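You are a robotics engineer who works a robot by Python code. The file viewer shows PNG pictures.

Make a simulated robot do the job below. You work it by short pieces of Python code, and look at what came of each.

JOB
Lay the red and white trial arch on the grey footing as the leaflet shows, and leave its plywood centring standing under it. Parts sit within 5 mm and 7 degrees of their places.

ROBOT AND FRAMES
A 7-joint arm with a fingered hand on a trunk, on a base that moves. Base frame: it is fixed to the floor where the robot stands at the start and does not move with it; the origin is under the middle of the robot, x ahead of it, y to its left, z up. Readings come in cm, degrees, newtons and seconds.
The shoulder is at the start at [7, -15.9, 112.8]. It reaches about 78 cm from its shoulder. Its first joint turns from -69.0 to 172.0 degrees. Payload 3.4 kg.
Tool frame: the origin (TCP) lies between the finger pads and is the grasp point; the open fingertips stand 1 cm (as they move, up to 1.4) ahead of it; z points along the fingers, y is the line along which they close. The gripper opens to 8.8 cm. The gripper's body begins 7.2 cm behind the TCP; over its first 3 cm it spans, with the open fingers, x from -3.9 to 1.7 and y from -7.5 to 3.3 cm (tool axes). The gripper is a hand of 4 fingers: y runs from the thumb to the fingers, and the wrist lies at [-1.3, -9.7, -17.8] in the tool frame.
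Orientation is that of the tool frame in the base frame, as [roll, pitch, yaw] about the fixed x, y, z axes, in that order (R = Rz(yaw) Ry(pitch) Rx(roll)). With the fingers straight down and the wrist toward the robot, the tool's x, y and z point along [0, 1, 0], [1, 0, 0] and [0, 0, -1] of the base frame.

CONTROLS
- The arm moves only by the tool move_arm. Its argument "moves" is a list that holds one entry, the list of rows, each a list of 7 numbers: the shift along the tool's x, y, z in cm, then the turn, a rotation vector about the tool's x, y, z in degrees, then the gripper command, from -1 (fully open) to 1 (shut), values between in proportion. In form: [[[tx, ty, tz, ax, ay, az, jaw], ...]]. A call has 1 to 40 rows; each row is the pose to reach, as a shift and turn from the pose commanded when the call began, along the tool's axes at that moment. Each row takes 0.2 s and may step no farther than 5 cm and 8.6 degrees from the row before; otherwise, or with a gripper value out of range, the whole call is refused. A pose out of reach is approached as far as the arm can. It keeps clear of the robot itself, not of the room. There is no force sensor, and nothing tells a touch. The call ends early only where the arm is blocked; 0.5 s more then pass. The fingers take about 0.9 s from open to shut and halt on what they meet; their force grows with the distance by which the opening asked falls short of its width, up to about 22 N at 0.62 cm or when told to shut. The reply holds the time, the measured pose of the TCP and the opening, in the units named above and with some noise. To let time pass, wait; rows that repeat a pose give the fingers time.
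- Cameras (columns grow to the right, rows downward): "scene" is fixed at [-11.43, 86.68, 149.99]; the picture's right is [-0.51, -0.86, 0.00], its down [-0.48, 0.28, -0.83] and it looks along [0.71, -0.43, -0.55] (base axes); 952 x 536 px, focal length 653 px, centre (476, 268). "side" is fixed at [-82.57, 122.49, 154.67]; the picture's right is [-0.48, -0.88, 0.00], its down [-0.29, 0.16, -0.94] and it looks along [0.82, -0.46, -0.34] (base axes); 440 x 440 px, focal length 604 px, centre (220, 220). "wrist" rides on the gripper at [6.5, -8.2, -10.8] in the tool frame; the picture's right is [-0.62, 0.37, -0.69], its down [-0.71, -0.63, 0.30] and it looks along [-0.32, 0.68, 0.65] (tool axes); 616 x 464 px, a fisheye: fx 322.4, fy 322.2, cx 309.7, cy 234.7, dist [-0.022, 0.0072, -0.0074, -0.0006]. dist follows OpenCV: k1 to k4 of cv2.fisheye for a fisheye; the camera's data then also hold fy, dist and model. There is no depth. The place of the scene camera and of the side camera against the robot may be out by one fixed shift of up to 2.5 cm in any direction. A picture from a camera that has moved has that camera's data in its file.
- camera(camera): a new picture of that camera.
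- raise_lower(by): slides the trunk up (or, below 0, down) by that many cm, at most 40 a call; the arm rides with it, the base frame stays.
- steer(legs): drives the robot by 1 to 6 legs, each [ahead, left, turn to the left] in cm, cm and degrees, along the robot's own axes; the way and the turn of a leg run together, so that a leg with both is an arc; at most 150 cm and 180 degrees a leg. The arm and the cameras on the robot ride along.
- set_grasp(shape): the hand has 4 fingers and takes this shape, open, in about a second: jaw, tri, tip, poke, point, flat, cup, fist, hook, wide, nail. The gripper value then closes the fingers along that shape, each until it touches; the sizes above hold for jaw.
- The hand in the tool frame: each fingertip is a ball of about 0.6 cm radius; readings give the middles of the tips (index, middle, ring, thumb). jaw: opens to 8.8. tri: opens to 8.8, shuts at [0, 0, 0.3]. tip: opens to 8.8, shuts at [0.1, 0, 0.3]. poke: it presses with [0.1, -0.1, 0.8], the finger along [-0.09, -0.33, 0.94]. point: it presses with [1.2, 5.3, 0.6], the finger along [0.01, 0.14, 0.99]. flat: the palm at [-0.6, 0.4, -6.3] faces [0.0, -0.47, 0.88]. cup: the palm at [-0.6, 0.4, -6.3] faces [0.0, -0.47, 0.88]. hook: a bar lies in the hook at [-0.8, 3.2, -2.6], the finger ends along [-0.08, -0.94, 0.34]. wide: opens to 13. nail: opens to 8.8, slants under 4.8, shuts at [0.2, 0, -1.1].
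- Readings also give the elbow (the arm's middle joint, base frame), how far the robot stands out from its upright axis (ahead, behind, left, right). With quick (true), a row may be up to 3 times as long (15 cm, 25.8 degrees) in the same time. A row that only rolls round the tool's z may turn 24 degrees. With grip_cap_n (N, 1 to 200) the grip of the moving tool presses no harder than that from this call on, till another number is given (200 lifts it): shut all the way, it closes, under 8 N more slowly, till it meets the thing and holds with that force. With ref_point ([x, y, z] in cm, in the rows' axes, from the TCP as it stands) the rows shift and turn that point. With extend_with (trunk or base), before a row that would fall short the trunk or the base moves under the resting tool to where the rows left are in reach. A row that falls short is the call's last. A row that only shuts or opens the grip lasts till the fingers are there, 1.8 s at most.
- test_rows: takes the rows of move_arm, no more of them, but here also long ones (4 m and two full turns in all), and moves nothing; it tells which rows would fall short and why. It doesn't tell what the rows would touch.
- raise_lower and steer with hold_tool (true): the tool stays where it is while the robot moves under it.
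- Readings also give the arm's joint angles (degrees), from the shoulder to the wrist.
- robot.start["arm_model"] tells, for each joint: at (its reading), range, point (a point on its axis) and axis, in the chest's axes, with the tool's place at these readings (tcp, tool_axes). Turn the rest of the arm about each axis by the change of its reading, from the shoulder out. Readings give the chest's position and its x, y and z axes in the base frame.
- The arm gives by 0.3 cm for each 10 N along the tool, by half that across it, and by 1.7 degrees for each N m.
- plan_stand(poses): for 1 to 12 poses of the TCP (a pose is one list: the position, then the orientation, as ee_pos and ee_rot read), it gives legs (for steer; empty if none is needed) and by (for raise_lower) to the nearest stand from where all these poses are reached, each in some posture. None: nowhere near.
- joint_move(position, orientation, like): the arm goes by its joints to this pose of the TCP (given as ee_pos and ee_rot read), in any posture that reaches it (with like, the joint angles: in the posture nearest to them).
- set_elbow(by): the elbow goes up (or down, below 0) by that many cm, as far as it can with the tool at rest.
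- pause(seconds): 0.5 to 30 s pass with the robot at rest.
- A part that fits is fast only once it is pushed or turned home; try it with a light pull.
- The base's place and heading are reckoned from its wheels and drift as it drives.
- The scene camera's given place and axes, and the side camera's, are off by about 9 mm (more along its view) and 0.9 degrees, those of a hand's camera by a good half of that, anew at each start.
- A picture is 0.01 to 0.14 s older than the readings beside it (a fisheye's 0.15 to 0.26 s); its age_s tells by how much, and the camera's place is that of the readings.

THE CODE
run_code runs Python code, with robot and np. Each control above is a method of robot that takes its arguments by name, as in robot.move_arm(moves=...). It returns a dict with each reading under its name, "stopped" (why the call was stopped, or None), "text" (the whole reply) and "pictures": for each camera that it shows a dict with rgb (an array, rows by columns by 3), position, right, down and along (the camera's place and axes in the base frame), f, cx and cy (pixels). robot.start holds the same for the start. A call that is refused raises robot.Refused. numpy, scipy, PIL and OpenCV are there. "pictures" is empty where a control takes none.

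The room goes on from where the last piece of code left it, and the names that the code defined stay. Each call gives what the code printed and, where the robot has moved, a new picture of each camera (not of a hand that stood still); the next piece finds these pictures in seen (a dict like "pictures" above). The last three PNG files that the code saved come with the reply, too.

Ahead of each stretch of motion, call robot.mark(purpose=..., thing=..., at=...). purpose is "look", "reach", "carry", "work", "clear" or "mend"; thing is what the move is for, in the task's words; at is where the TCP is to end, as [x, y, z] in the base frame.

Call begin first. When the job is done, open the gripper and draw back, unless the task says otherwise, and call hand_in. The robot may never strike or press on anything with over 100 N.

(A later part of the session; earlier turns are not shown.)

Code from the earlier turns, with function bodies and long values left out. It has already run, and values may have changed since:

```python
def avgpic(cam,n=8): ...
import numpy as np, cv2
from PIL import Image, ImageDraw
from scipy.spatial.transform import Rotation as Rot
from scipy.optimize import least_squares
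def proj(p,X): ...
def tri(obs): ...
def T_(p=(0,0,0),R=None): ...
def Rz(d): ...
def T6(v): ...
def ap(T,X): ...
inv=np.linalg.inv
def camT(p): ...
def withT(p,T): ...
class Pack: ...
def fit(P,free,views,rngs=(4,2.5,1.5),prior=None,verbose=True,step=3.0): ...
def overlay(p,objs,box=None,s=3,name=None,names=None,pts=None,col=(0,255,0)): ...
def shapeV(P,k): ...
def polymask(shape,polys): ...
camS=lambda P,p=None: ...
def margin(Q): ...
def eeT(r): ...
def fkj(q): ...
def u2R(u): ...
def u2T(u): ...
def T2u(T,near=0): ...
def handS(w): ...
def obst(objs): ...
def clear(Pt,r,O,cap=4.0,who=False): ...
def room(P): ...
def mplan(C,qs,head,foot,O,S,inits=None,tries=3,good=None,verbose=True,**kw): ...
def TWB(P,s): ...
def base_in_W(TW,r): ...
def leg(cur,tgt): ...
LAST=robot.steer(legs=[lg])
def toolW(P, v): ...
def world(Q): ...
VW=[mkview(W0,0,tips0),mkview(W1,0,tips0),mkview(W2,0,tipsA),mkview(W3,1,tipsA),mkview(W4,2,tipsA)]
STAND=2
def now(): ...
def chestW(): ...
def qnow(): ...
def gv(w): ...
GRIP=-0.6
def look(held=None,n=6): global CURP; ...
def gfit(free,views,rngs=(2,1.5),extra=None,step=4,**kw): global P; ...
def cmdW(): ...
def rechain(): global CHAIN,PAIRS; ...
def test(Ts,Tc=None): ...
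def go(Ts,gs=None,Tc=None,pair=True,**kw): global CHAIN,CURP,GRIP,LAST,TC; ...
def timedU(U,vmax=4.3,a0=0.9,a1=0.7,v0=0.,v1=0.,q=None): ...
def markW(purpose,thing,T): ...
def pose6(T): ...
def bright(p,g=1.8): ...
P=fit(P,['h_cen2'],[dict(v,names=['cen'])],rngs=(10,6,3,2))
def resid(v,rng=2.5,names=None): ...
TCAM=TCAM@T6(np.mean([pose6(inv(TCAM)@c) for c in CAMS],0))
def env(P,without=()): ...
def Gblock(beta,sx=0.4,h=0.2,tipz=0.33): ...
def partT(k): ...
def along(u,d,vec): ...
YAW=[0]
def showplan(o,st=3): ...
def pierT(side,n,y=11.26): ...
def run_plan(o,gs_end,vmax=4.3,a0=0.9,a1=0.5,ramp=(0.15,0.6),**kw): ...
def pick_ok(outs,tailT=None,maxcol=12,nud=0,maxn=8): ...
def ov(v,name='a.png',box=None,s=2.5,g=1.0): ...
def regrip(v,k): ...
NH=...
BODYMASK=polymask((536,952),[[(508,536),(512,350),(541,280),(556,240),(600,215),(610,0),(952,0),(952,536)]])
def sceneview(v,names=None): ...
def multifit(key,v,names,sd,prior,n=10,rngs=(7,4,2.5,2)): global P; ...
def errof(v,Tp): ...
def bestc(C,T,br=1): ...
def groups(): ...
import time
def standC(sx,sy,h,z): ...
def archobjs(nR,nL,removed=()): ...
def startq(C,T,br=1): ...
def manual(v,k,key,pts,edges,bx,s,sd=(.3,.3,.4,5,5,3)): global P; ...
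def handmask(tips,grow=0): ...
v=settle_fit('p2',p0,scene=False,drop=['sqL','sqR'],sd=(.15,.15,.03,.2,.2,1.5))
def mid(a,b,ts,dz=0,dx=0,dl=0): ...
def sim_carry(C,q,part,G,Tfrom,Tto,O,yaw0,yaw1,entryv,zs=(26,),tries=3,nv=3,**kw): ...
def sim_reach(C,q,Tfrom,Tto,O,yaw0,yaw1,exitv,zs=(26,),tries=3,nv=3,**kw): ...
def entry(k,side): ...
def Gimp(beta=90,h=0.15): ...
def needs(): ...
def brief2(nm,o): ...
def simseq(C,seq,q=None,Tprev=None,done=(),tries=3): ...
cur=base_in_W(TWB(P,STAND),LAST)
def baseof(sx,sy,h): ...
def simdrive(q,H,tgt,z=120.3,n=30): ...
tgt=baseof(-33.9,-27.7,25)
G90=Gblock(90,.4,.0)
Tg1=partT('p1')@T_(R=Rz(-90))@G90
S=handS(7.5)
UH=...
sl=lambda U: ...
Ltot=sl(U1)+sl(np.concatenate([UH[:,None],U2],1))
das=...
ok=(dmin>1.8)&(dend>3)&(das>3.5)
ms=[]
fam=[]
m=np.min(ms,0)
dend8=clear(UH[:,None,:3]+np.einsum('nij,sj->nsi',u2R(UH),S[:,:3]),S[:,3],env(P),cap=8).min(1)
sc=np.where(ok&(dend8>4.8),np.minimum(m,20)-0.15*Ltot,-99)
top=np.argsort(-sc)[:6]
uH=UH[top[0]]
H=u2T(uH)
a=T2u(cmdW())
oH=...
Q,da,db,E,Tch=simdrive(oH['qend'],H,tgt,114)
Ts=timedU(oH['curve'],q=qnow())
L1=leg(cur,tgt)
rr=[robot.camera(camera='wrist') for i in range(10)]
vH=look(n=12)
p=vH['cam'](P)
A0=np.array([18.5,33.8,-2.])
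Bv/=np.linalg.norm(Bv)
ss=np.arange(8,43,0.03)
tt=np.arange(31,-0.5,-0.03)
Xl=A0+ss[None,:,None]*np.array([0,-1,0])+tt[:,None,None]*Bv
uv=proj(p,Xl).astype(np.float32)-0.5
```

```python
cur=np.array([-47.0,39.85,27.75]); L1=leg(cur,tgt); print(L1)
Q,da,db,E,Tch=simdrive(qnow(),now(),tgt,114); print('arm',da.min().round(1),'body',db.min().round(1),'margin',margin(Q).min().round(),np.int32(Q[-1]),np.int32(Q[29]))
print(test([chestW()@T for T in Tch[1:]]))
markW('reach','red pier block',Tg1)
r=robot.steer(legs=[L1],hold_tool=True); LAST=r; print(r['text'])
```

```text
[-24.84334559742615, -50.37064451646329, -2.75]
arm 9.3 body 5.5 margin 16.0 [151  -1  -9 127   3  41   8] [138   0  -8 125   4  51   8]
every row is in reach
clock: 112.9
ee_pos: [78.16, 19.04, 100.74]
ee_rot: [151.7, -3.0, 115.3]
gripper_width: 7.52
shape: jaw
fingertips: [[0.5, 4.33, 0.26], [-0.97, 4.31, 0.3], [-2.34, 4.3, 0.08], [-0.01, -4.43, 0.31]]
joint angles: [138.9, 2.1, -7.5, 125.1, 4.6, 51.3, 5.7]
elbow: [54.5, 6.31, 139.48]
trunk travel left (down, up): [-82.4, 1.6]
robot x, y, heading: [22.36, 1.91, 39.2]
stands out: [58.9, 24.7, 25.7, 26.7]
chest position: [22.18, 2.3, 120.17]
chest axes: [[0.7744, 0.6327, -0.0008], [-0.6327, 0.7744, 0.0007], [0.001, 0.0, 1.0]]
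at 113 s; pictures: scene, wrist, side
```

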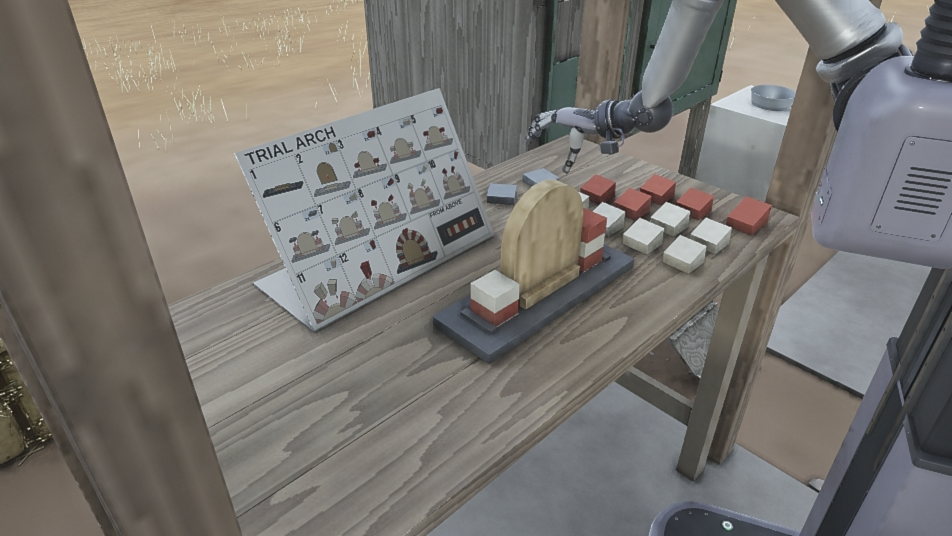

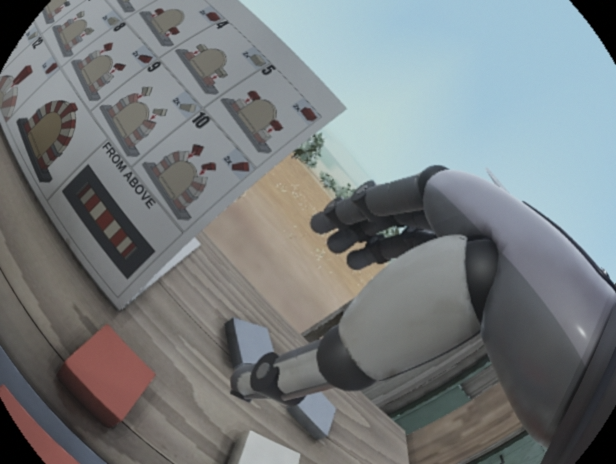

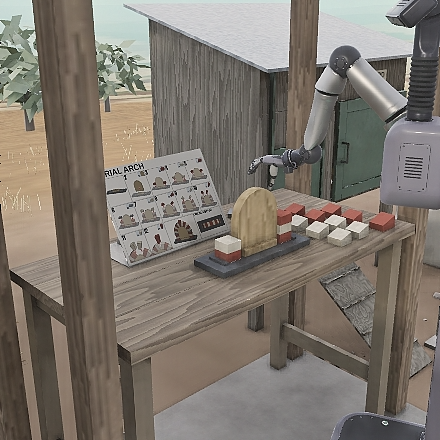

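```python
CURP=avgpic('wrist',6); STAND=3; P['wb3']=P['wb2'].copy(); v3=look(n=12)
v3['names']=[n for n in v3['names'] if n in ('p1','g1','g2','w1','r1','w2')]; vH['names']=list(v3['names'])
gfit([],[vH],rngs=(4,2.5,2),step=2); print('eH',P[vH['ek']])
# first guess: the camera stayed where it was
Tw=camT(vH['cam'](P))@inv(camT(v3['p'])@T6(P['mount'])); print(pose6(Tw), ap(Tw,eeT(LAST)[:3,3])-ap(TWB(P,2),eeT(LAST)[:3,3]))
c=eeT(LAST)[:3,3]; yw=pose6(Tw)[5]; P['wb3']=np.r_[ap(Tw,c)-Rz(yw)@c,yw]
P=fit(P,['wb3'],[v3],rngs=(6,3,2),step=2); print(P['wb2'],P['wb3'],fit.sd['wb3'])
rechain(); print(base_in_W(TWB(P,3),LAST), ap(chestW(),fkj(qnow())[3][1]), T2u(now()))
BODYMASK0=BODYMASK; BODYMASK=polymask((536,952),[[(810,0),(952,0),(952,536),(640,536),(640,500),(800,490),(880,340),(810,250)]])
vs=sceneview(v3,names=[k for k in v3['objs'](P) if k not in ('leaf','sqL','sqR')])
print(resid(vs) if False else '')
ov(vs,'a.png',box=(420,150,790,370),s=4,g=1.2); ov(v3,'b.png',s=2,g=1.2)
```

```text
fit [(275, 0.14)]
eH [ 0.04 -0.02  0.09  0.11 -0.   -0.09]
[-68.12 -13.16 -84.37  -0.09  -0.36 -14.35] [ 0.19 -0.05  0.02]
fit [(276, 0.17)]
[-68.93 -12.84 -83.9  -14.37] [-68.61 -13.19 -83.82 -14.23] [0.01 0.05 0.01 0.03]
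[-46.47 -16.83  24.97] [-33.57 -27.79  36.37] [ 11.77 -14.05  16.88  86.53   9.35  28.24]
at 113 s; pictures: a.png, b.png
```

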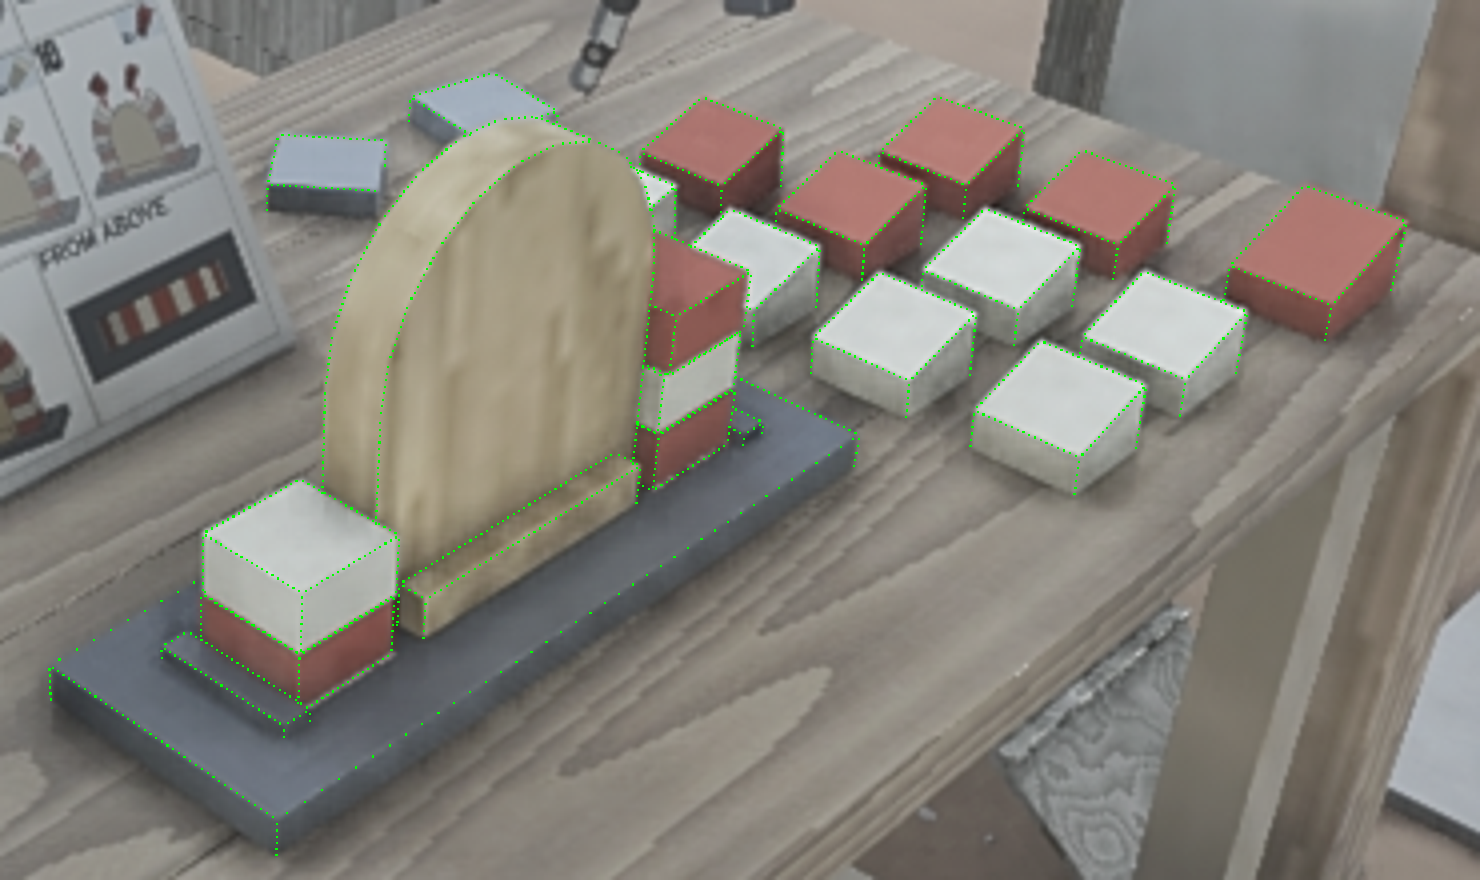

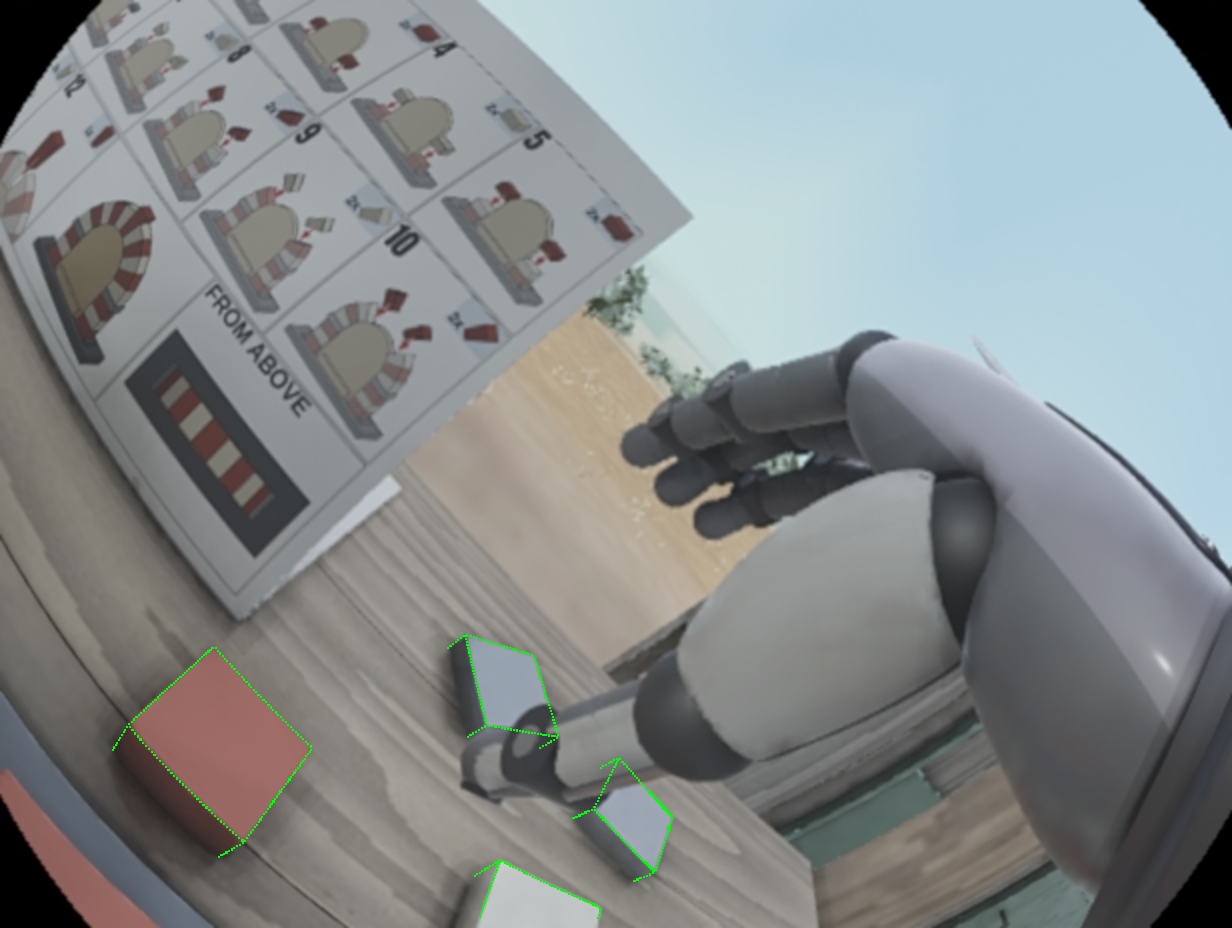

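```python
r=robot.raise_lower(by=-6.0,hold_tool=True); LAST=r; CURP=avgpic('wrist',6); rechain(); print(r['joint angles'],r['chest position'],r['stopped'],T2u(now()))
v4=look(n=8); v4['names']=list(v3['names']); gfit([],[v4],rngs=(4,2.5,2),step=2); print(P[v4['ek']])
YAW[0]=9.
Tg1=partT('p1')@T_(R=Rz(90))@G90; a=T2u(cmdW()); b=T2u(Tg1)
mplan(chestW(),qnow(),[a],[along(b,5.5,(0,0,1)),along(b,2.7,(0,0,1)),b],env(P),handS(7.5),tries=4,gens=22,want=2.4,skip=(0,4.5),verbose=False)
for o in mplan.all: brief2('p1',o)
o=pick_ok(mplan.all,nud=3); showplan(o)
```

```text
[151.3, 0.8, -8.4, 127.5, 4.6, 41.2, 4.8] [22.22, 2.3, 114.1] None [ 11.82 -13.98  16.96  86.63   9.51  28.33]
fit [(275, 0.13)]
[-0.11  0.   -0.01 -0.02  0.09  0.07]
p1        cost-L   15 L  56 col 0.0 arm 6.0 body 6.2 margin 16 maxdq 9 [ 113   12   -9   74 -121   50   54] yaw 91
p1        cost-L   16 L  57 col 0.0 arm 6.0 body 6.2 margin 16 maxdq 10 [ 113   12   -9   74 -122   49   55] yaw 91
p1        cost-L   16 L  56 col 0.0 arm 6.0 body 6.2 margin 16 maxdq 8 [ 94  50  56  74 -38 -42 -71] yaw 91
p1        cost-L   17 L  56 col 0.0 arm 6.0 body 6.2 margin 16 maxdq 9 [ 94  50  56  74 -38 -42 -71] yaw 91
cost 71 L 56 {'col': 0.0, 'arm': 0.0, 'body': 0.0, 'err': 0.0, 'lim': 2.3, 'end': 0.4, 'jv': 7.7, 'bend': 2.6, 'lean': 0.0} margin 17 arm 6.0 body 6.2 qend [ 113   12   -9   74 -121   50   54]
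[ 11.9 -14.   16.9  86.6   9.5  28.3] 4.0 [151   1  -8 127   4  41   4]
[ 12.7 -13.6  14.   87.1  19.7  28.3] 4.0 [145  10  -9 123 -12  44   4]
[ 13.3 -13.1  11.5  87.6  30.3  27.2] 4.0 [140  18  -9 117 -30  42   6]
[ 13.6 -12.7   9.8  88.1  41.2  24.7] 4.0 [137  25  -7 110 -50  36  11]
[ 13.6 -12.3   8.8  88.7  51.9  20.8] 4.0 [135  30  -4 103 -75  30  25]
[ 13.2 -12.    8.6  89.2  62.3  15.6] 4.0 [133  25  -6  97 -98  34  45]
[ 12.7 -11.7   8.2  89.7  72.6  10.3] 4.0 [ 130   18  -10   90 -110   42   54]
[ 12.3 -11.4   7.3  90.   82.7   4.9] 4.0 [ 126   14  -11   83 -118   49   58]
[ 11.9 -11.3   4.2  90.   91.2   0. ] 2.3 [ 120   11  -12   77 -123   52   57]
[ 11.9 -11.3  -0.2  90.   91.2   0. ] 0.5 [ 113   12   -9   74 -121   50   54]
at 114 s; pictures: scene, wrist, side
```

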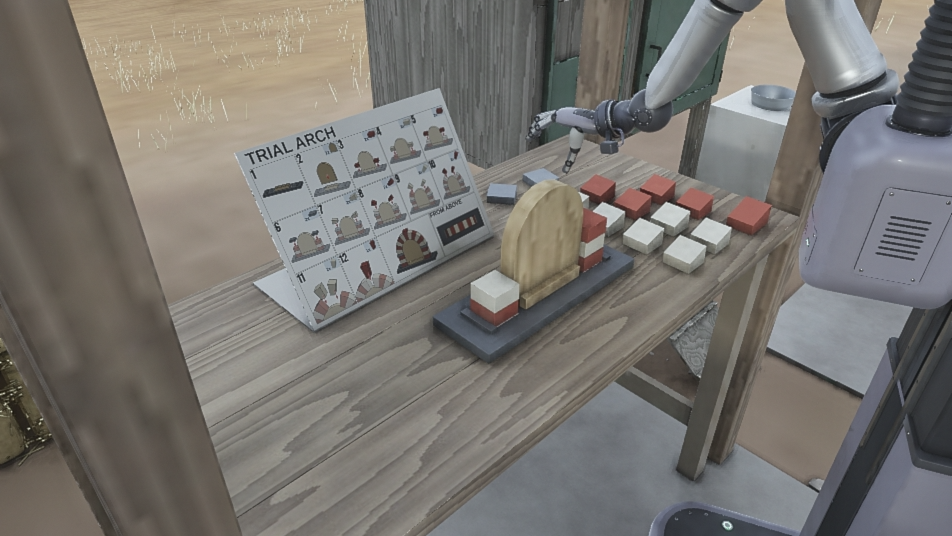

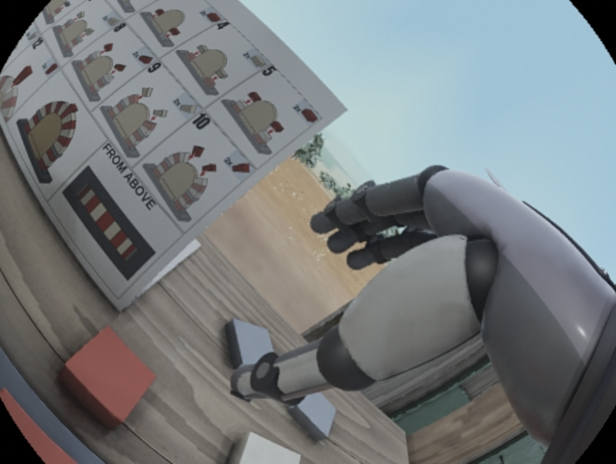

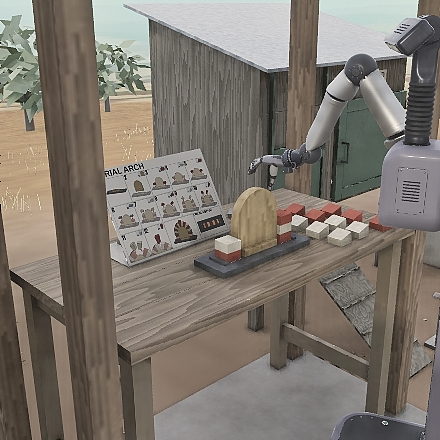

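```python
t=time.time(); oP1=list(mplan.all); CB=chestW(); GI=Gblock(86,.4,0.0)
def impT(side): return T_((0,11.52 if side=='L' else -11.52,9+0.915))
def envwith(rem=(),add={}):
    o={**world(P),**room(P),**add}; return obst({k:v for k,v in o.items() if k not in rem and not k.startswith('sq')})
aL2={'L2':ap(pierT('L',2),shapeV(P,'p1'))}; aiL={'iL':ap(impT('L'),shapeV(P,'g1'))}; aiR={'iR':ap(impT('R'),shapeV(P,'g1'))}
QL=np.array([111,2,55,87,77,69,-67.])
for o0 in (oP1[0],oP1[2]):
    print('start',np.int32(o0['qend']))
    o=sim_carry(CB,o0['qend'],'p1',T_(R=Rz(90))@G90,partT('p1'),pierT('L',2)@T_(R=Rz(-90)),env(P,['p1']),90,0,(0,.4,1),zs=(20,),tries=3,verbose=False,qgoal=QL)
    for o in mplan.all: brief2('  L2',o)
print(time.time()-t)
for q in (QL,np.array([117,-2,47,87,-95,-62,113.])):
  for g,dy in (('g1',-90),('g1',0),('g2',0)):
    Tg=partT(g)@T_(R=Rz(dy))@GI; y=T2u(Tg)[4]
    o=sim_reach(CB,q,pierT('L',2)@G90,Tg,envwith(['p1'],aL2),0,y,(0,.1,1),zs=(22,),tries=2,verbose=False); brief2('%s %d'%(g,dy),o)
print(time.time()-t)
```

```text
start [ 113   12   -9   74 -121   50   54]
  L2      cost-L  812 L  83 col 0.0 arm 6.0 body 5.8 margin 12 maxdq 10 [122  -7  40  87 -87 -54 114] yaw 0
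  L2      cost-L  812 L  86 col 0.2 arm 6.0 body 8.0 margin 6 maxdq 16 [128 -15  31  87 -76 -45 112] yaw 0
  L2      cost-L  808 L 100 col 0.1 arm 6.0 body 7.7 margin 6 maxdq 15 [128 -15  31  87 -76 -45 112] yaw 0
start [ 94  50  56  74 -38 -42 -71]
  L2      cost-L  776 L  80 col 0.1 arm 6.0 body 8.4 margin 7 maxdq 8 [127 -13  33  87 -79 -47 113] yaw 0
  L2      cost-L  777 L  81 col 0.0 arm 6.0 body 8.3 margin 8 maxdq 8 [127 -12  33  87 -79 -48 113] yaw 0
  L2      cost-L  777 L  81 col 0.0 arm 6.0 body 8.8 margin 7 maxdq 8 [127 -13  33  87 -79 -47 113] yaw 0
21.660423517227173
g1 -90    cost-L  183 L 119 col 0.0 arm 5.5 body 13.5 margin 19 maxdq 14 [ 82  21  53  22  85  60 -88] yaw -50
g1 0      cost-L  226 L 150 col 0.0 arm 5.5 body 14.7 margin 19 maxdq 19 [ 85  32  34  21   0 -43 -54] yaw 39
g2 0      cost-L   14 L  71 col 0.0 arm 5.5 body 14.8 margin 25 maxdq 4 [  93   51   48   52   88   30 -128] yaw -11
g1 -90    cost-L  190 L 119 col 0.0 arm 6.0 body 12.1 margin 19 maxdq 15 [ 84  20  43  22 -85 -58  91] yaw -50
g1 0      cost-L  250 L 127 col 0.0 arm 6.0 body 13.1 margin 18 maxdq 21 [ 77  35  75  20 -42 -45 -45] yaw 39
g2 0      cost-L   14 L  70 col 0.0 arm 6.0 body 13.2 margin 21 maxdq 4 [ 96  49  40  52 -85 -27  50] yaw -11
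56.6115984916687
at 114 s; pictures: none, as the robot has not moved
```

```python
qg=np.array([94,50,56,74,-38,-42,-71.]); a=T2u(cmdW()); b=T2u(Tg1)
mplan(chestW(),qnow(),[a],[along(b,5.5,(0,0,1)),along(b,2.7,(0,0,1)),b],env(P),handS(7.5),inits=[oP1[2]['V'],oP1[3]['V']],tries=3,gens=18,want=2.4,skip=(0,4.5),verbose=False,qgoal=qg)
for o in mplan.all: brief2('p1',o)
o=pick_ok(mplan.all,nud=3); showplan(o)
markW('reach','red pier block',Tg1); run_plan(o,None)
v=look(); ov(v,'a.png',s=2,g=1.3)
```

```text
p1        cost-L   15 L  56 col 0.0 arm 6.0 body 6.2 margin 16 maxdq 6 [ 94  50  56  74 -38 -42 -71] yaw 91
p1        cost-L   17 L  56 col 0.0 arm 6.0 body 6.2 margin 16 maxdq 8 [ 95  50  56  74 -37 -42 -71] yaw 91
p1        cost-L   17 L  56 col 0.0 arm 6.0 body 6.2 margin 16 maxdq 8 [ 95  50  56  74 -37 -42 -71] yaw 91
cost 71 L 56 {'col': 0.0, 'arm': 0.0, 'body': 0.0, 'err': 0.0, 'lim': 2.1, 'end': 0.1, 'jv': 9.6, 'bend': 1.9, 'lean': 0.0, 'goal': 0.0} margin 17 arm 6.0 body 6.2 qend [ 94  50  56  74 -38 -42 -71]
[ 11.9 -14.   16.9  86.6   9.5  28.3] 4.0 [151   1  -8 127   4  41   4]
[ 13.5 -12.9  15.1  86.9  18.2  23.5] 4.0 [147   9  -8 119  -9  33   4]
[ 14.6 -12.   13.5  87.2  27.6  18.9] 4.0 [144  18  -4 111 -24  23   3]
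[ 15.1 -11.4  12.2  87.5  37.6  14.8] 4.0 [141  31   3 104 -40  10   2]
[ 15.  -11.1  11.2  87.8  47.9  11.2] 4.0 [133  47  20  98 -53  -7  -5]
[ 14.3 -11.   10.4  88.2  58.4   8.1] 4.0 [122  55  37  92 -52 -22 -23]
[ 13.5 -11.    9.5  88.6  68.9   5.1] 4.0 [115  56  46  87 -46 -32 -38]
[ 12.8 -11.1   8.2  89.1  79.4   2.4] 4.0 [109  54  51  83 -42 -40 -51]
[ 12.1 -11.3   5.6  89.8  89.1   0.4] 3.5 [104  52  54  79 -40 -45 -63]
[ 11.9 -11.3  -0.2  90.   91.2   0. ] 0.5 [ 94  50  56  74 -38 -42 -71]
[ 11.9 -11.3  -0.2  90.   91.2   0. ] 0.5 [ 94  50  56  74 -38 -42 -71]
t 119.3 rows 19 W [ 11.8  -11.48  -0.22  89.96  90.97   0.08] w 7.52 q [96.1, 50.1, 55.0, 74.9, -36.9, -41.8, -71.5] dq [ 2  0 -3  0  2  1 -1] err [ 0.12 -0.18  0.05] [-0.08  0.04  0.27] stopped None
at 119 s; pictures: scene, wrist, side, a.png
```

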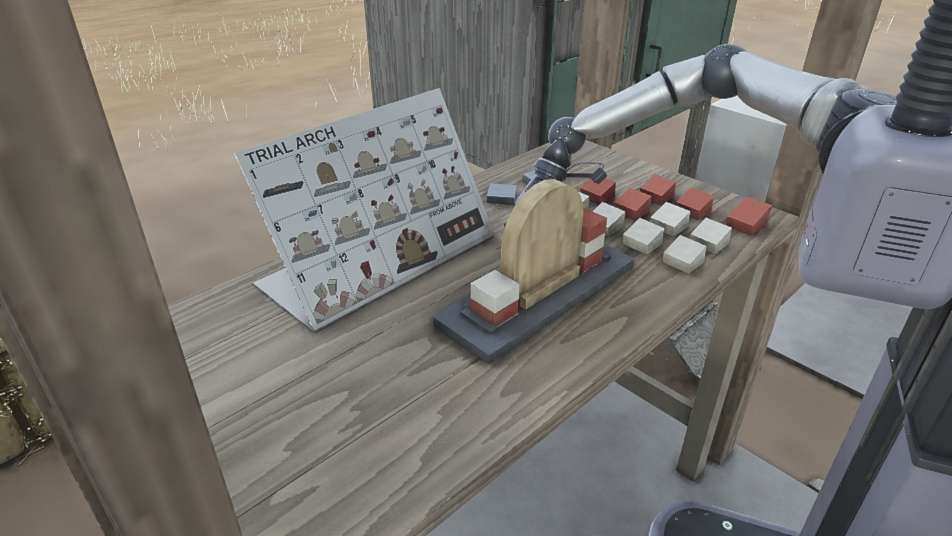

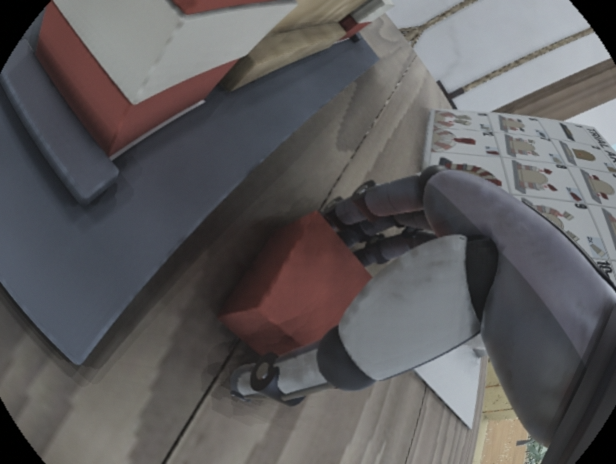

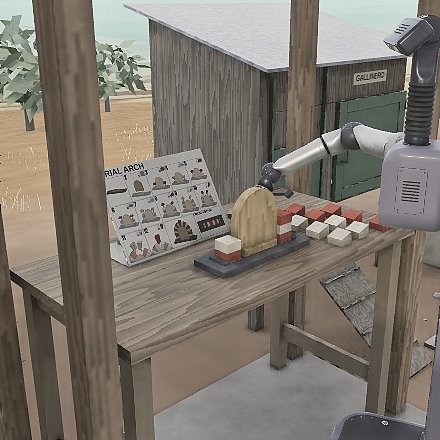

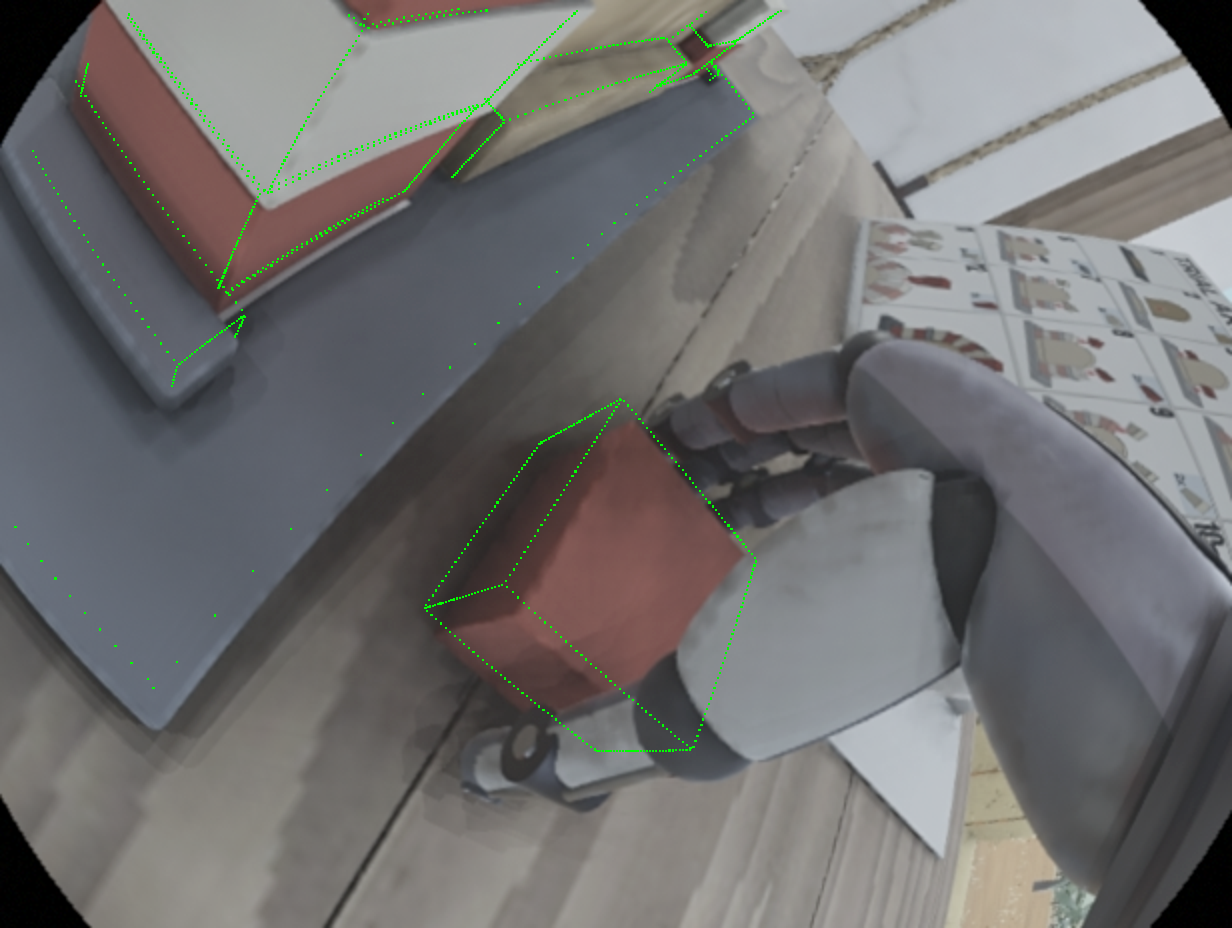

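```python
ek=v['ek']; nm=[n for n in v['names'] if n not in ('sqL',)]
sc=multifit(ek,v,nm,[.4,.4,.4,.3,.3,.3],lambda Q:Q[ek]*0.5/np.array([.6,.6,.6,.4,.4,.4]),n=12,rngs=(16,10,5,3,2)); print(sc,P[ek])
Tn=toolW(P,v); print('true',T2u(Tn),'read',T2u(now()),'diff W',Tn[:3,3]-now()[:3,3],'in tool',(inv(now())@Tn)[:3,3])
ov(v,'a.png',s=2,g=1.3)
print('tool in part',T2u(inv(partT('p1')@T_(R=Rz(90)))@Tn))
vs=sceneview(v); p=vs['cam'](P); S_=handS(7.5)
im=overlay(bright(p,1.2),v['objs'](P),(500,90,660,230),6,'b.png',names=['cen'],pts=np.vstack([ap(Tn,np.array([[-1.26,-9.7,-17.8],ap(TCAM,P['mount'][:3])]))]))
```

```text
[310, 310, 310, 310, 310, 310, 309, 182, 180, 137, 108, 73] [-0.3  -0.56  0.49 -0.08  0.21 -0.04]
true [ 11.42 -10.9   -0.55  90.15  90.88   0.17] read [ 11.8  -11.48  -0.22  89.96  90.97   0.08] diff W [-0.38  0.58 -0.33] in tool [0.37 0.59 0.33]
tool in part [ 0.41  0.9  -0.05 90.15 -0.36  0.17]
at 119 s; pictures: a.png, b.png
```

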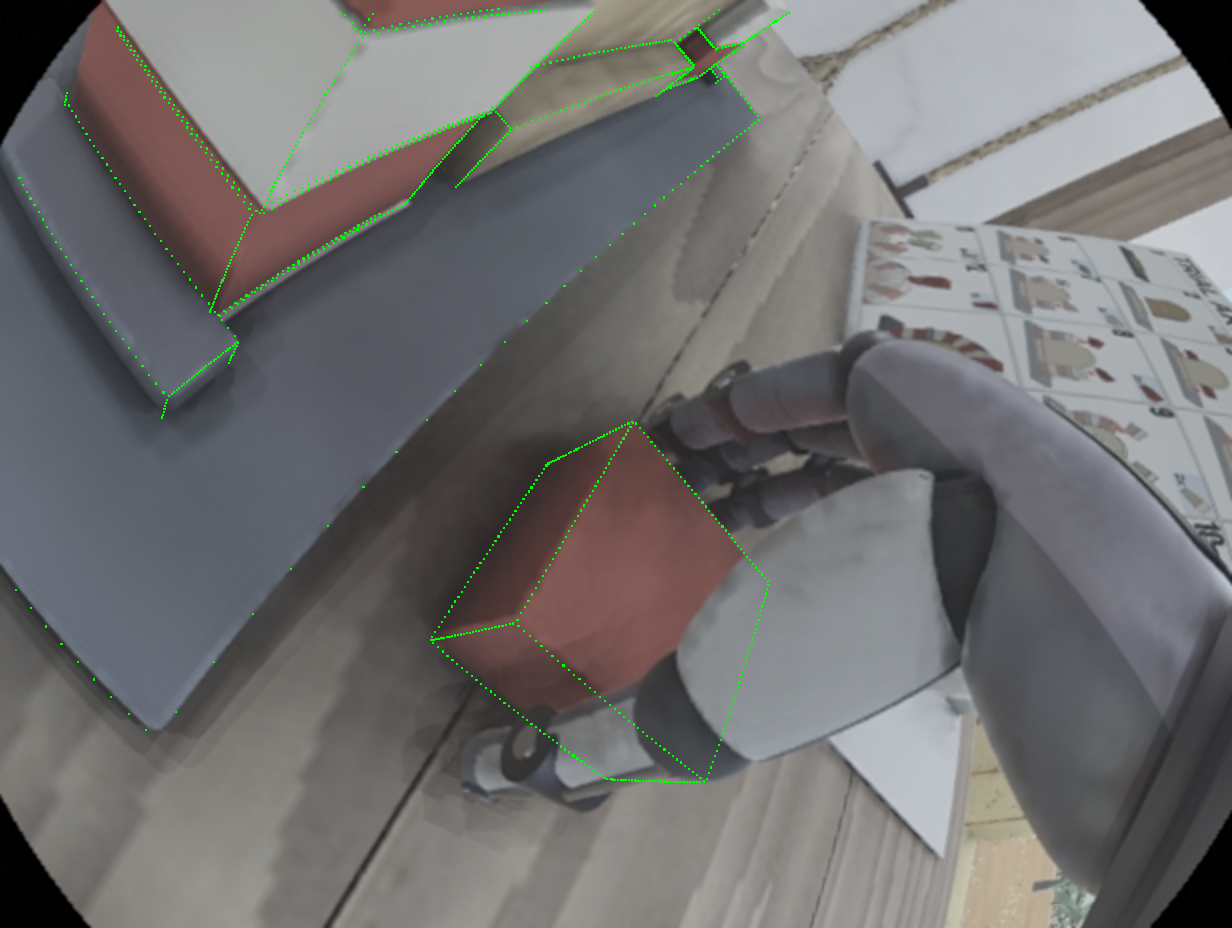

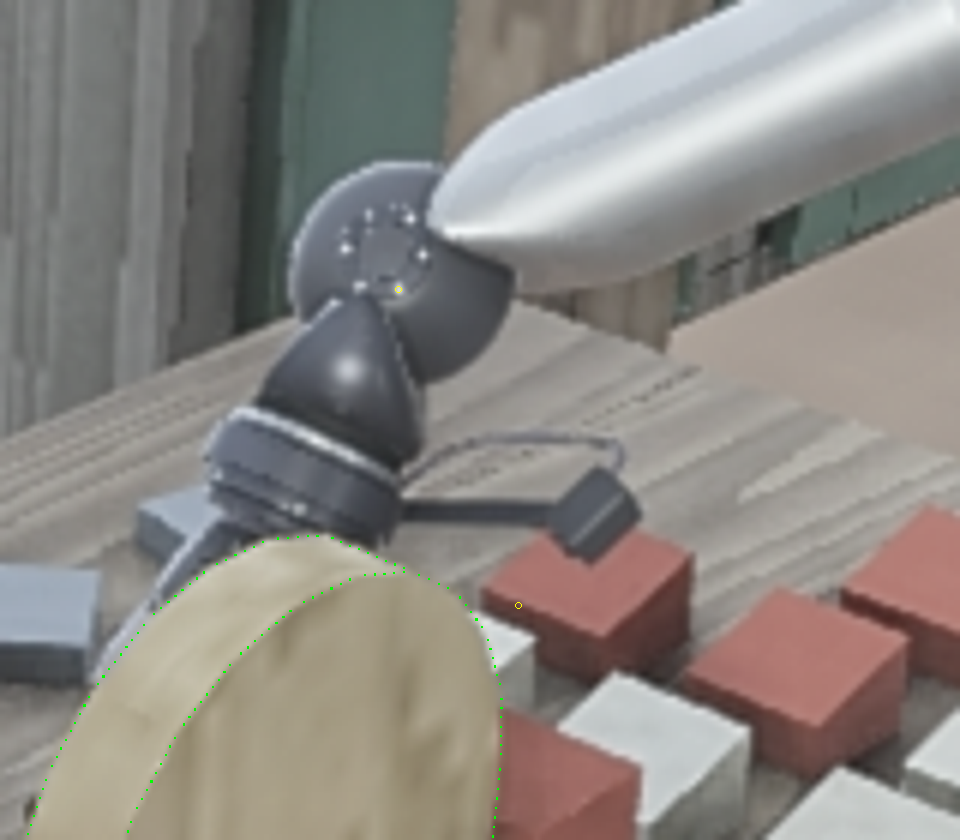

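```python
# camera housing from two poses seen by the scene camera
Th=toolW(P,v4); pS=camS(P); obs=[(withT(pS,inv(Th)@camT(pS)),np.array([610.,146.])),(withT(pS,inv(Tn)@camT(pS)),np.array([500+595/6,90+515/6]))]
Xh,rs_=tri(obs); print('housing in tool',Xh,rs_, 'optical centre',ap(TCAM,P['mount'][:3]))
ESD=np.array([.3,.3,.3,.25,.25,.25])
def locate(v,names=None,n=8,sd=.35,rngs=(14,8,4,2.5,2)):
    ek=v['ek']; nm=names or [k for k in v['names'] if not k.startswith('sq') and not (v['held'] and k==v['held'][0])]
    return multifit(ek,v,nm,[sd,sd,sd,.2,.2,.2],lambda Q:Q[ek]*0.5/np.array([.5,.5,.5,.3,.3,.3]),n=n,rngs=rngs)
FARM=polymask((464,616),[[(280,200),(305,215),(365,287),(330,320),(270,300)]])
def grasp(k,G,dy=0,cap=14,show=True,tol=0.22,v=None,mx=1.0):
    global P
    if v is None: v=look(); sc=locate(v); print('e',P[v['ek']],sc)
    Tpart=partT(k)@T_(R=Rz(dy)); Tn=toolW(P,v); Tw=Tpart@G@T_((0,0.12,0)); d=Tw[:3,3]-Tn[:3,3]
    print('tool in part',T2u(inv(Tpart)@Tn),'trim',d)
    if show: ov(v,'b.png',box=(150,80,490,440),s=2.5,g=1.5)
    if np.linalg.norm(d)>mx: raise RuntimeError('large offset, look first')
    if np.linalg.norm(d)>tol:
        Tg=T_(d)@Tn; go([Tg,Tg],[GRIP,1.0],Tc=Tn,grip_cap_n=cap,pair=False)
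    else: Tg=Tn; go([Tn],[1.0],Tc=Tn,grip_cap_n=cap,pair=False)
    G0=inv(partT(k))@Tg; NH[0]+=1; hk='h%d'%NH[0]; P[hk]=np.zeros(6); e0=P[v['ek']].copy(); v=look((k,hk,G0)); P[v['ek']]=e0
    sc=multifit(hk,v,[k],[.12,.1,.1,.5,.5,1.3],lambda Q:Q[hk]*0.5/np.array([.25,.2,.15,1.0,1.0,2.0]),n=8)
    G1=regrip(v,k); print('held: tool in part',T2u(T_(R=Rz(-dy))@G1),sc,'tips',LAST['fingertips']); grasp.v=v
    if show: ov(v,'a.png',box=(150,80,490,440),s=2.5,g=1.5)
    return G1
vP1=v; G=grasp('p1',Gblock(90,.5,-.25),dy=90,v=v)
```

```text
housing in tool [  6.98  -9.66 -12.93] [array([-0.,  0.]), array([-0., -0.])] optical centre [  5.81  -7.79 -10.03]
tool in part [ 0.41  0.9  -0.05 90.15 -0.36  0.17] trim [ 0.4  -0.28  0.13]
t 121.2 rows 2 W [ 12.08 -11.64  -0.09  89.9   90.98   0.06] w 4.93 q [95.9, 50.0, 55.3, 73.8, -36.5, -42.6, -72.2] dq [ 0  0  0  0  0 -1  0] err [-0.25 -0.47 -0.33] [ 0.11  0.25 -0.1 ] stopped None
held: tool in part [ 0.17  0.58  0.19 89.66  0.13 -0.75] [44, 44, 44, 44, 44, 44, 44, 18] tips [[0.46, 3.12, 0.26], [-0.93, 3.24, 0.26], [-2.35, 3.11, -0.04], [-0.06, -3.07, 0.3]]
at 121 s; pictures: scene, wrist, side, b.png, a.png
```

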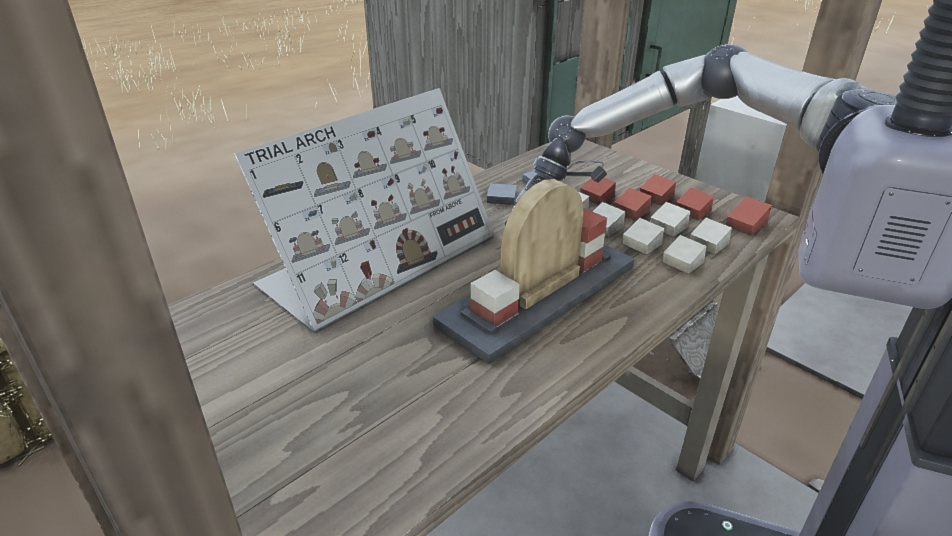

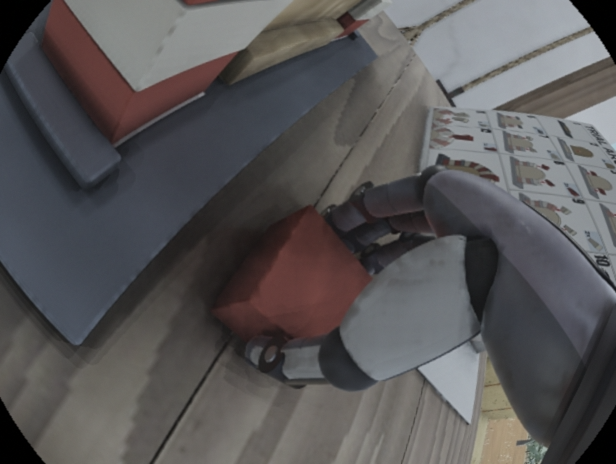

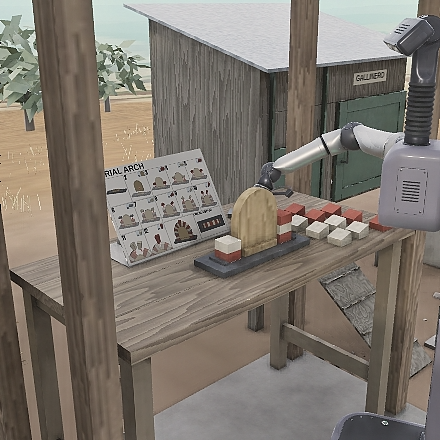

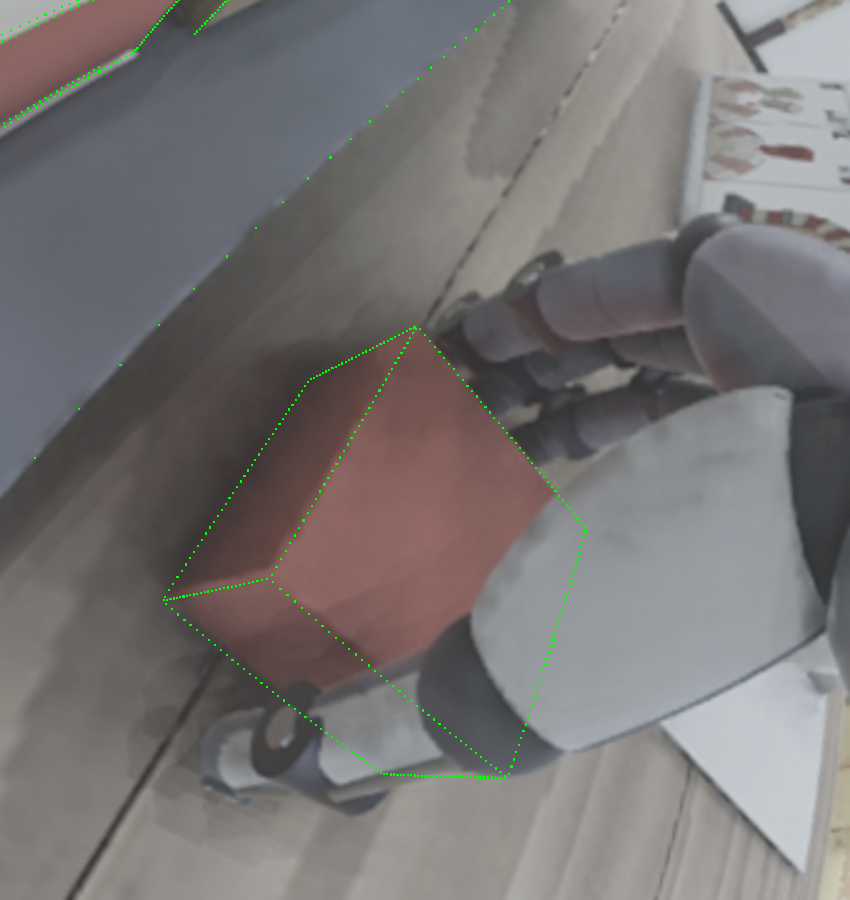

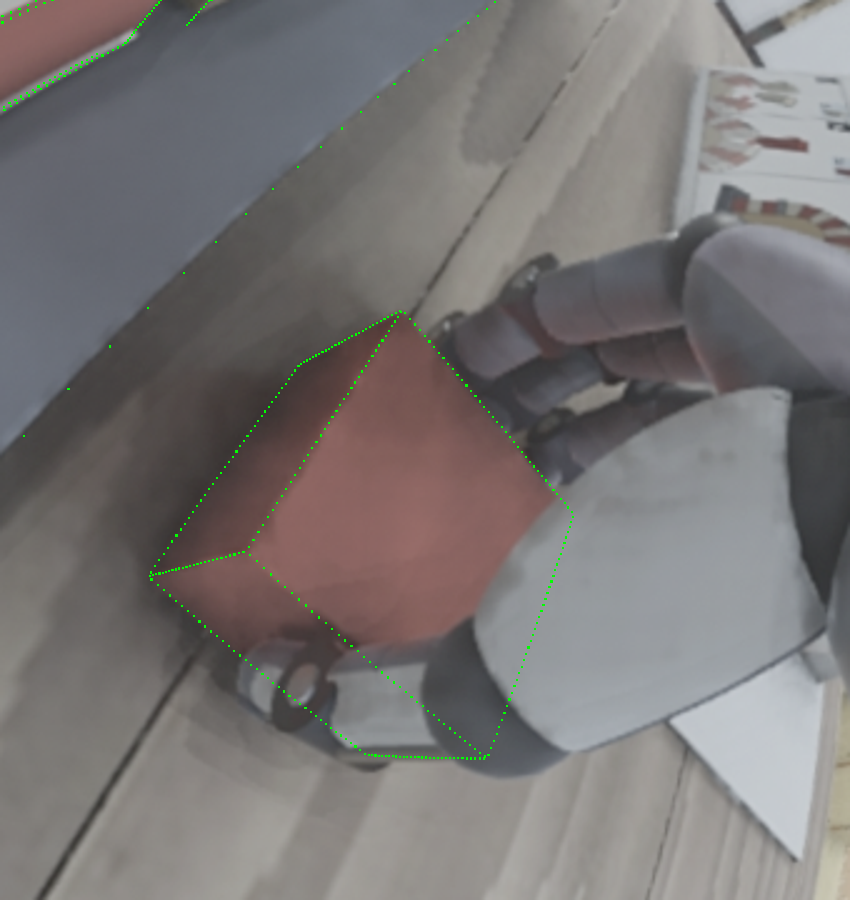

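```python
_handS0=handS
def handS(w):
    S=_handS0(w); S[-2]=(7.1,-9.7,-12.8,2.6); return S
locate(grasp.v); print(P[grasp.v['ek']])
def handeye(views,sds=(.1,.2),show=True,wts=None):
    D=[(v_['s'],camT(v_['p']),camT(v_['cam'](P))) for v_ in views]; ss=sorted({d[0] for d in D}); keys=['mount']+['wb%d'%s for s in ss]; pk=Pack(P,keys)
    def f(x,sep=False):
        Q=pk.un(x); r=[]
        for n,(s,Tr,Tf) in enumerate(D):
            T=TWB(Q,s)@Tr@T6(Q['mount']); r.append(np.r_[(Tf[:3,3]-T[:3,3])/sds[0],Rot.from_matrix(Tf[:3,:3]@T[:3,:3].T).as_rotvec(degrees=True)/sds[1]]*(1 if wts is None or sep else wts[n]))
        return np.array(r) if sep else np.concatenate(r+[(Q['mount']-P['mount'])/np.r_[.5,.5,.5,.5,.5,.5]])
    sol=least_squares(f,pk.x(),loss='soft_l1'); Q=pk.un(sol.x)
    if show:
        for v_,r,r0 in zip(views,f(sol.x,True),f(pk.x(),True)): print(v_['s'],v_['ek'],np.int32(T2u(toolW(P,v_))),np.round(r0[:3]*sds[0],2),np.round(r[:3]*sds[0],2),np.round(r[3:]*sds[1],2))
        print({k:np.round(Q[k],2) for k in keys},'cam in tool',ap(TCAM,Q['mount'][:3]))
    return {k:Q[k] for k in keys}
good=[v_ for v_ in VW if np.abs(P[v_['ek']]).sum()>1e-6]
keep=[];last=None
for v_ in good[::-1]:
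    u=T2u(toolW(P,v_))
    if last is None or np.abs(u-last).max()>3 or v_['s']!=keep[-1]['s']: keep.append(v_); last=u
keep=keep[::-1]; HE=handeye(keep)
```

```text
[-0.45 -0.37  0.41 -0.16  0.53 -0.26]
0 e0 [-23 -20  32  89 -14   0] [-0.08  0.07  0.07] [-0.06  0.01  0.04] [ 0.07  0.05 -0.05]
0 e1 [-23 -20  39  89 -14   0] [-0.03  0.06  0.05] [-0.02  0.    0.03] [ 0.13 -0.03 -0.01]
0 e2 [-18 -43  27  89 -50   0] [ 0.08 -0.07 -0.07] [ 0.09 -0.01 -0.09] [ 0.05 -0.02 -0.04]
1 e3 [  4  23  28  90 -13   0] [0. 0. 0.] [ 0.  0. -0.] [ 0.11 -0.05 -0.  ]
2 e4 [10 50 28 89 -8  0] [-0.01 -0.22 -0.07] [ 0.01 -0.22  0.05] [ 0.15  0.01 -0.04]
2 e6 [ 12  50  15  89 -17   0] [-0.    0.04 -0.09] [0.02 0.06 0.02] [-0.09  0.03 -0.03]
2 e7 [ 0  1 20 90  0 -3] [0.02 0.03 0.04] [-0.03  0.01  0.17] [ 0.02 -0.14 -0.03]
2 e11 [ 0  0 17 92  2 -2] [ 0.03 -0.01 -0.15] [-0.01 -0.03 -0.02] [-0.05  0.06 -0.02]
2 e13 [  1  53   0 104  15   0] [-0.04  0.08 -0.12] [0.01 0.05 0.01] [0.05 0.15 0.17]
2 e16 [  0  11   1 106   0   0] [-0.09 -0.02 -0.16] [-0.12  0.   -0.03] [-0.16  0.15 -0.04]
2 e17 [23 55  0 79  1  0] [-0.18  0.14 -0.09] [-0.15  0.06  0.01] [ 0.05 -0.12  0.26]
2 e21 [  0 -10   2  80   2   0] [ 0.11  0.1  -0.23] [ 0.04  0.06 -0.12] [-0.06 -0.03 -0.01]
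2 e22 [-10  46   0 104 -23   0] [ 0.02  0.11 -0.11] [0.05 0.22 0.02] [ 0.04  0.09 -0.13]
2 e26 [  0  11   4 106   0  -1] [ 0.09 -0.04 -0.11] [ 0.06 -0.02  0.03] [-0.05 -0.04  0.03]
2 e27 [ 25  44   0  70 -54   0] [ 0.06 -0.02 -0.13] [ 0.07  0.07 -0.04] [0.09 0.12 0.03]
2 e31 [  0 -10   5  70   1   0] [ 0.14  0.02 -0.3 ] [ 0.06 -0.04 -0.21] [ 0.03  0.09 -0.02]
2 e33 [-13 -17   0  85  12   0] [-0.05 -0.02  0.02] [-0.12 -0.06  0.14] [-0.11 -0.15 -0.07]
2 e35 [  0 -11   8  84   0   0] [ 0.01  0.05 -0.13] [-0.07  0.02 -0.02] [ 0.04  0.01 -0.08]
2 e37 [  0 -10   8  88   2   0] [ 0.14 -0.14 -0.21] [ 0.06 -0.17 -0.09] [ 0.08 -0.03  0.03]
2 e38 [ 11 -13  16  86   9  28] [ 0.1  -0.02  0.02] [-0.01 -0.09  0.03] [-0.07 -0.07  0.09]
3 e40 [ 11 -13  16  86   9  28] [-0.02  0.07 -0.08] [ 0.05 -0.09  0.14] [ 0.03 -0.07  0.01]
3 e42 [ 11 -11   0  90  90   0] [-0.41  0.34 -0.46] [-0.05  0.09 -0.14] [ 0.21 -0.54 -0.01]
{'mount': array([ 0.02,  0.28,  1.2 , -0.35, -0.03,  0.3 ]), 'wb0': array([-68.93, -13.3 , -83.88, -13.95]), 'wb1': array([-69.15, -13.15, -83.82, -14.25]), 'wb2': array([-69.03, -12.99, -83.89, -14.27]), 'wb3': array([-68.91, -13.1 , -84.02, -14.25])} cam in tool [ 5.88 -7.6  -9.9 ]
at 121 s; pictures: none, as the robot has not moved
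```

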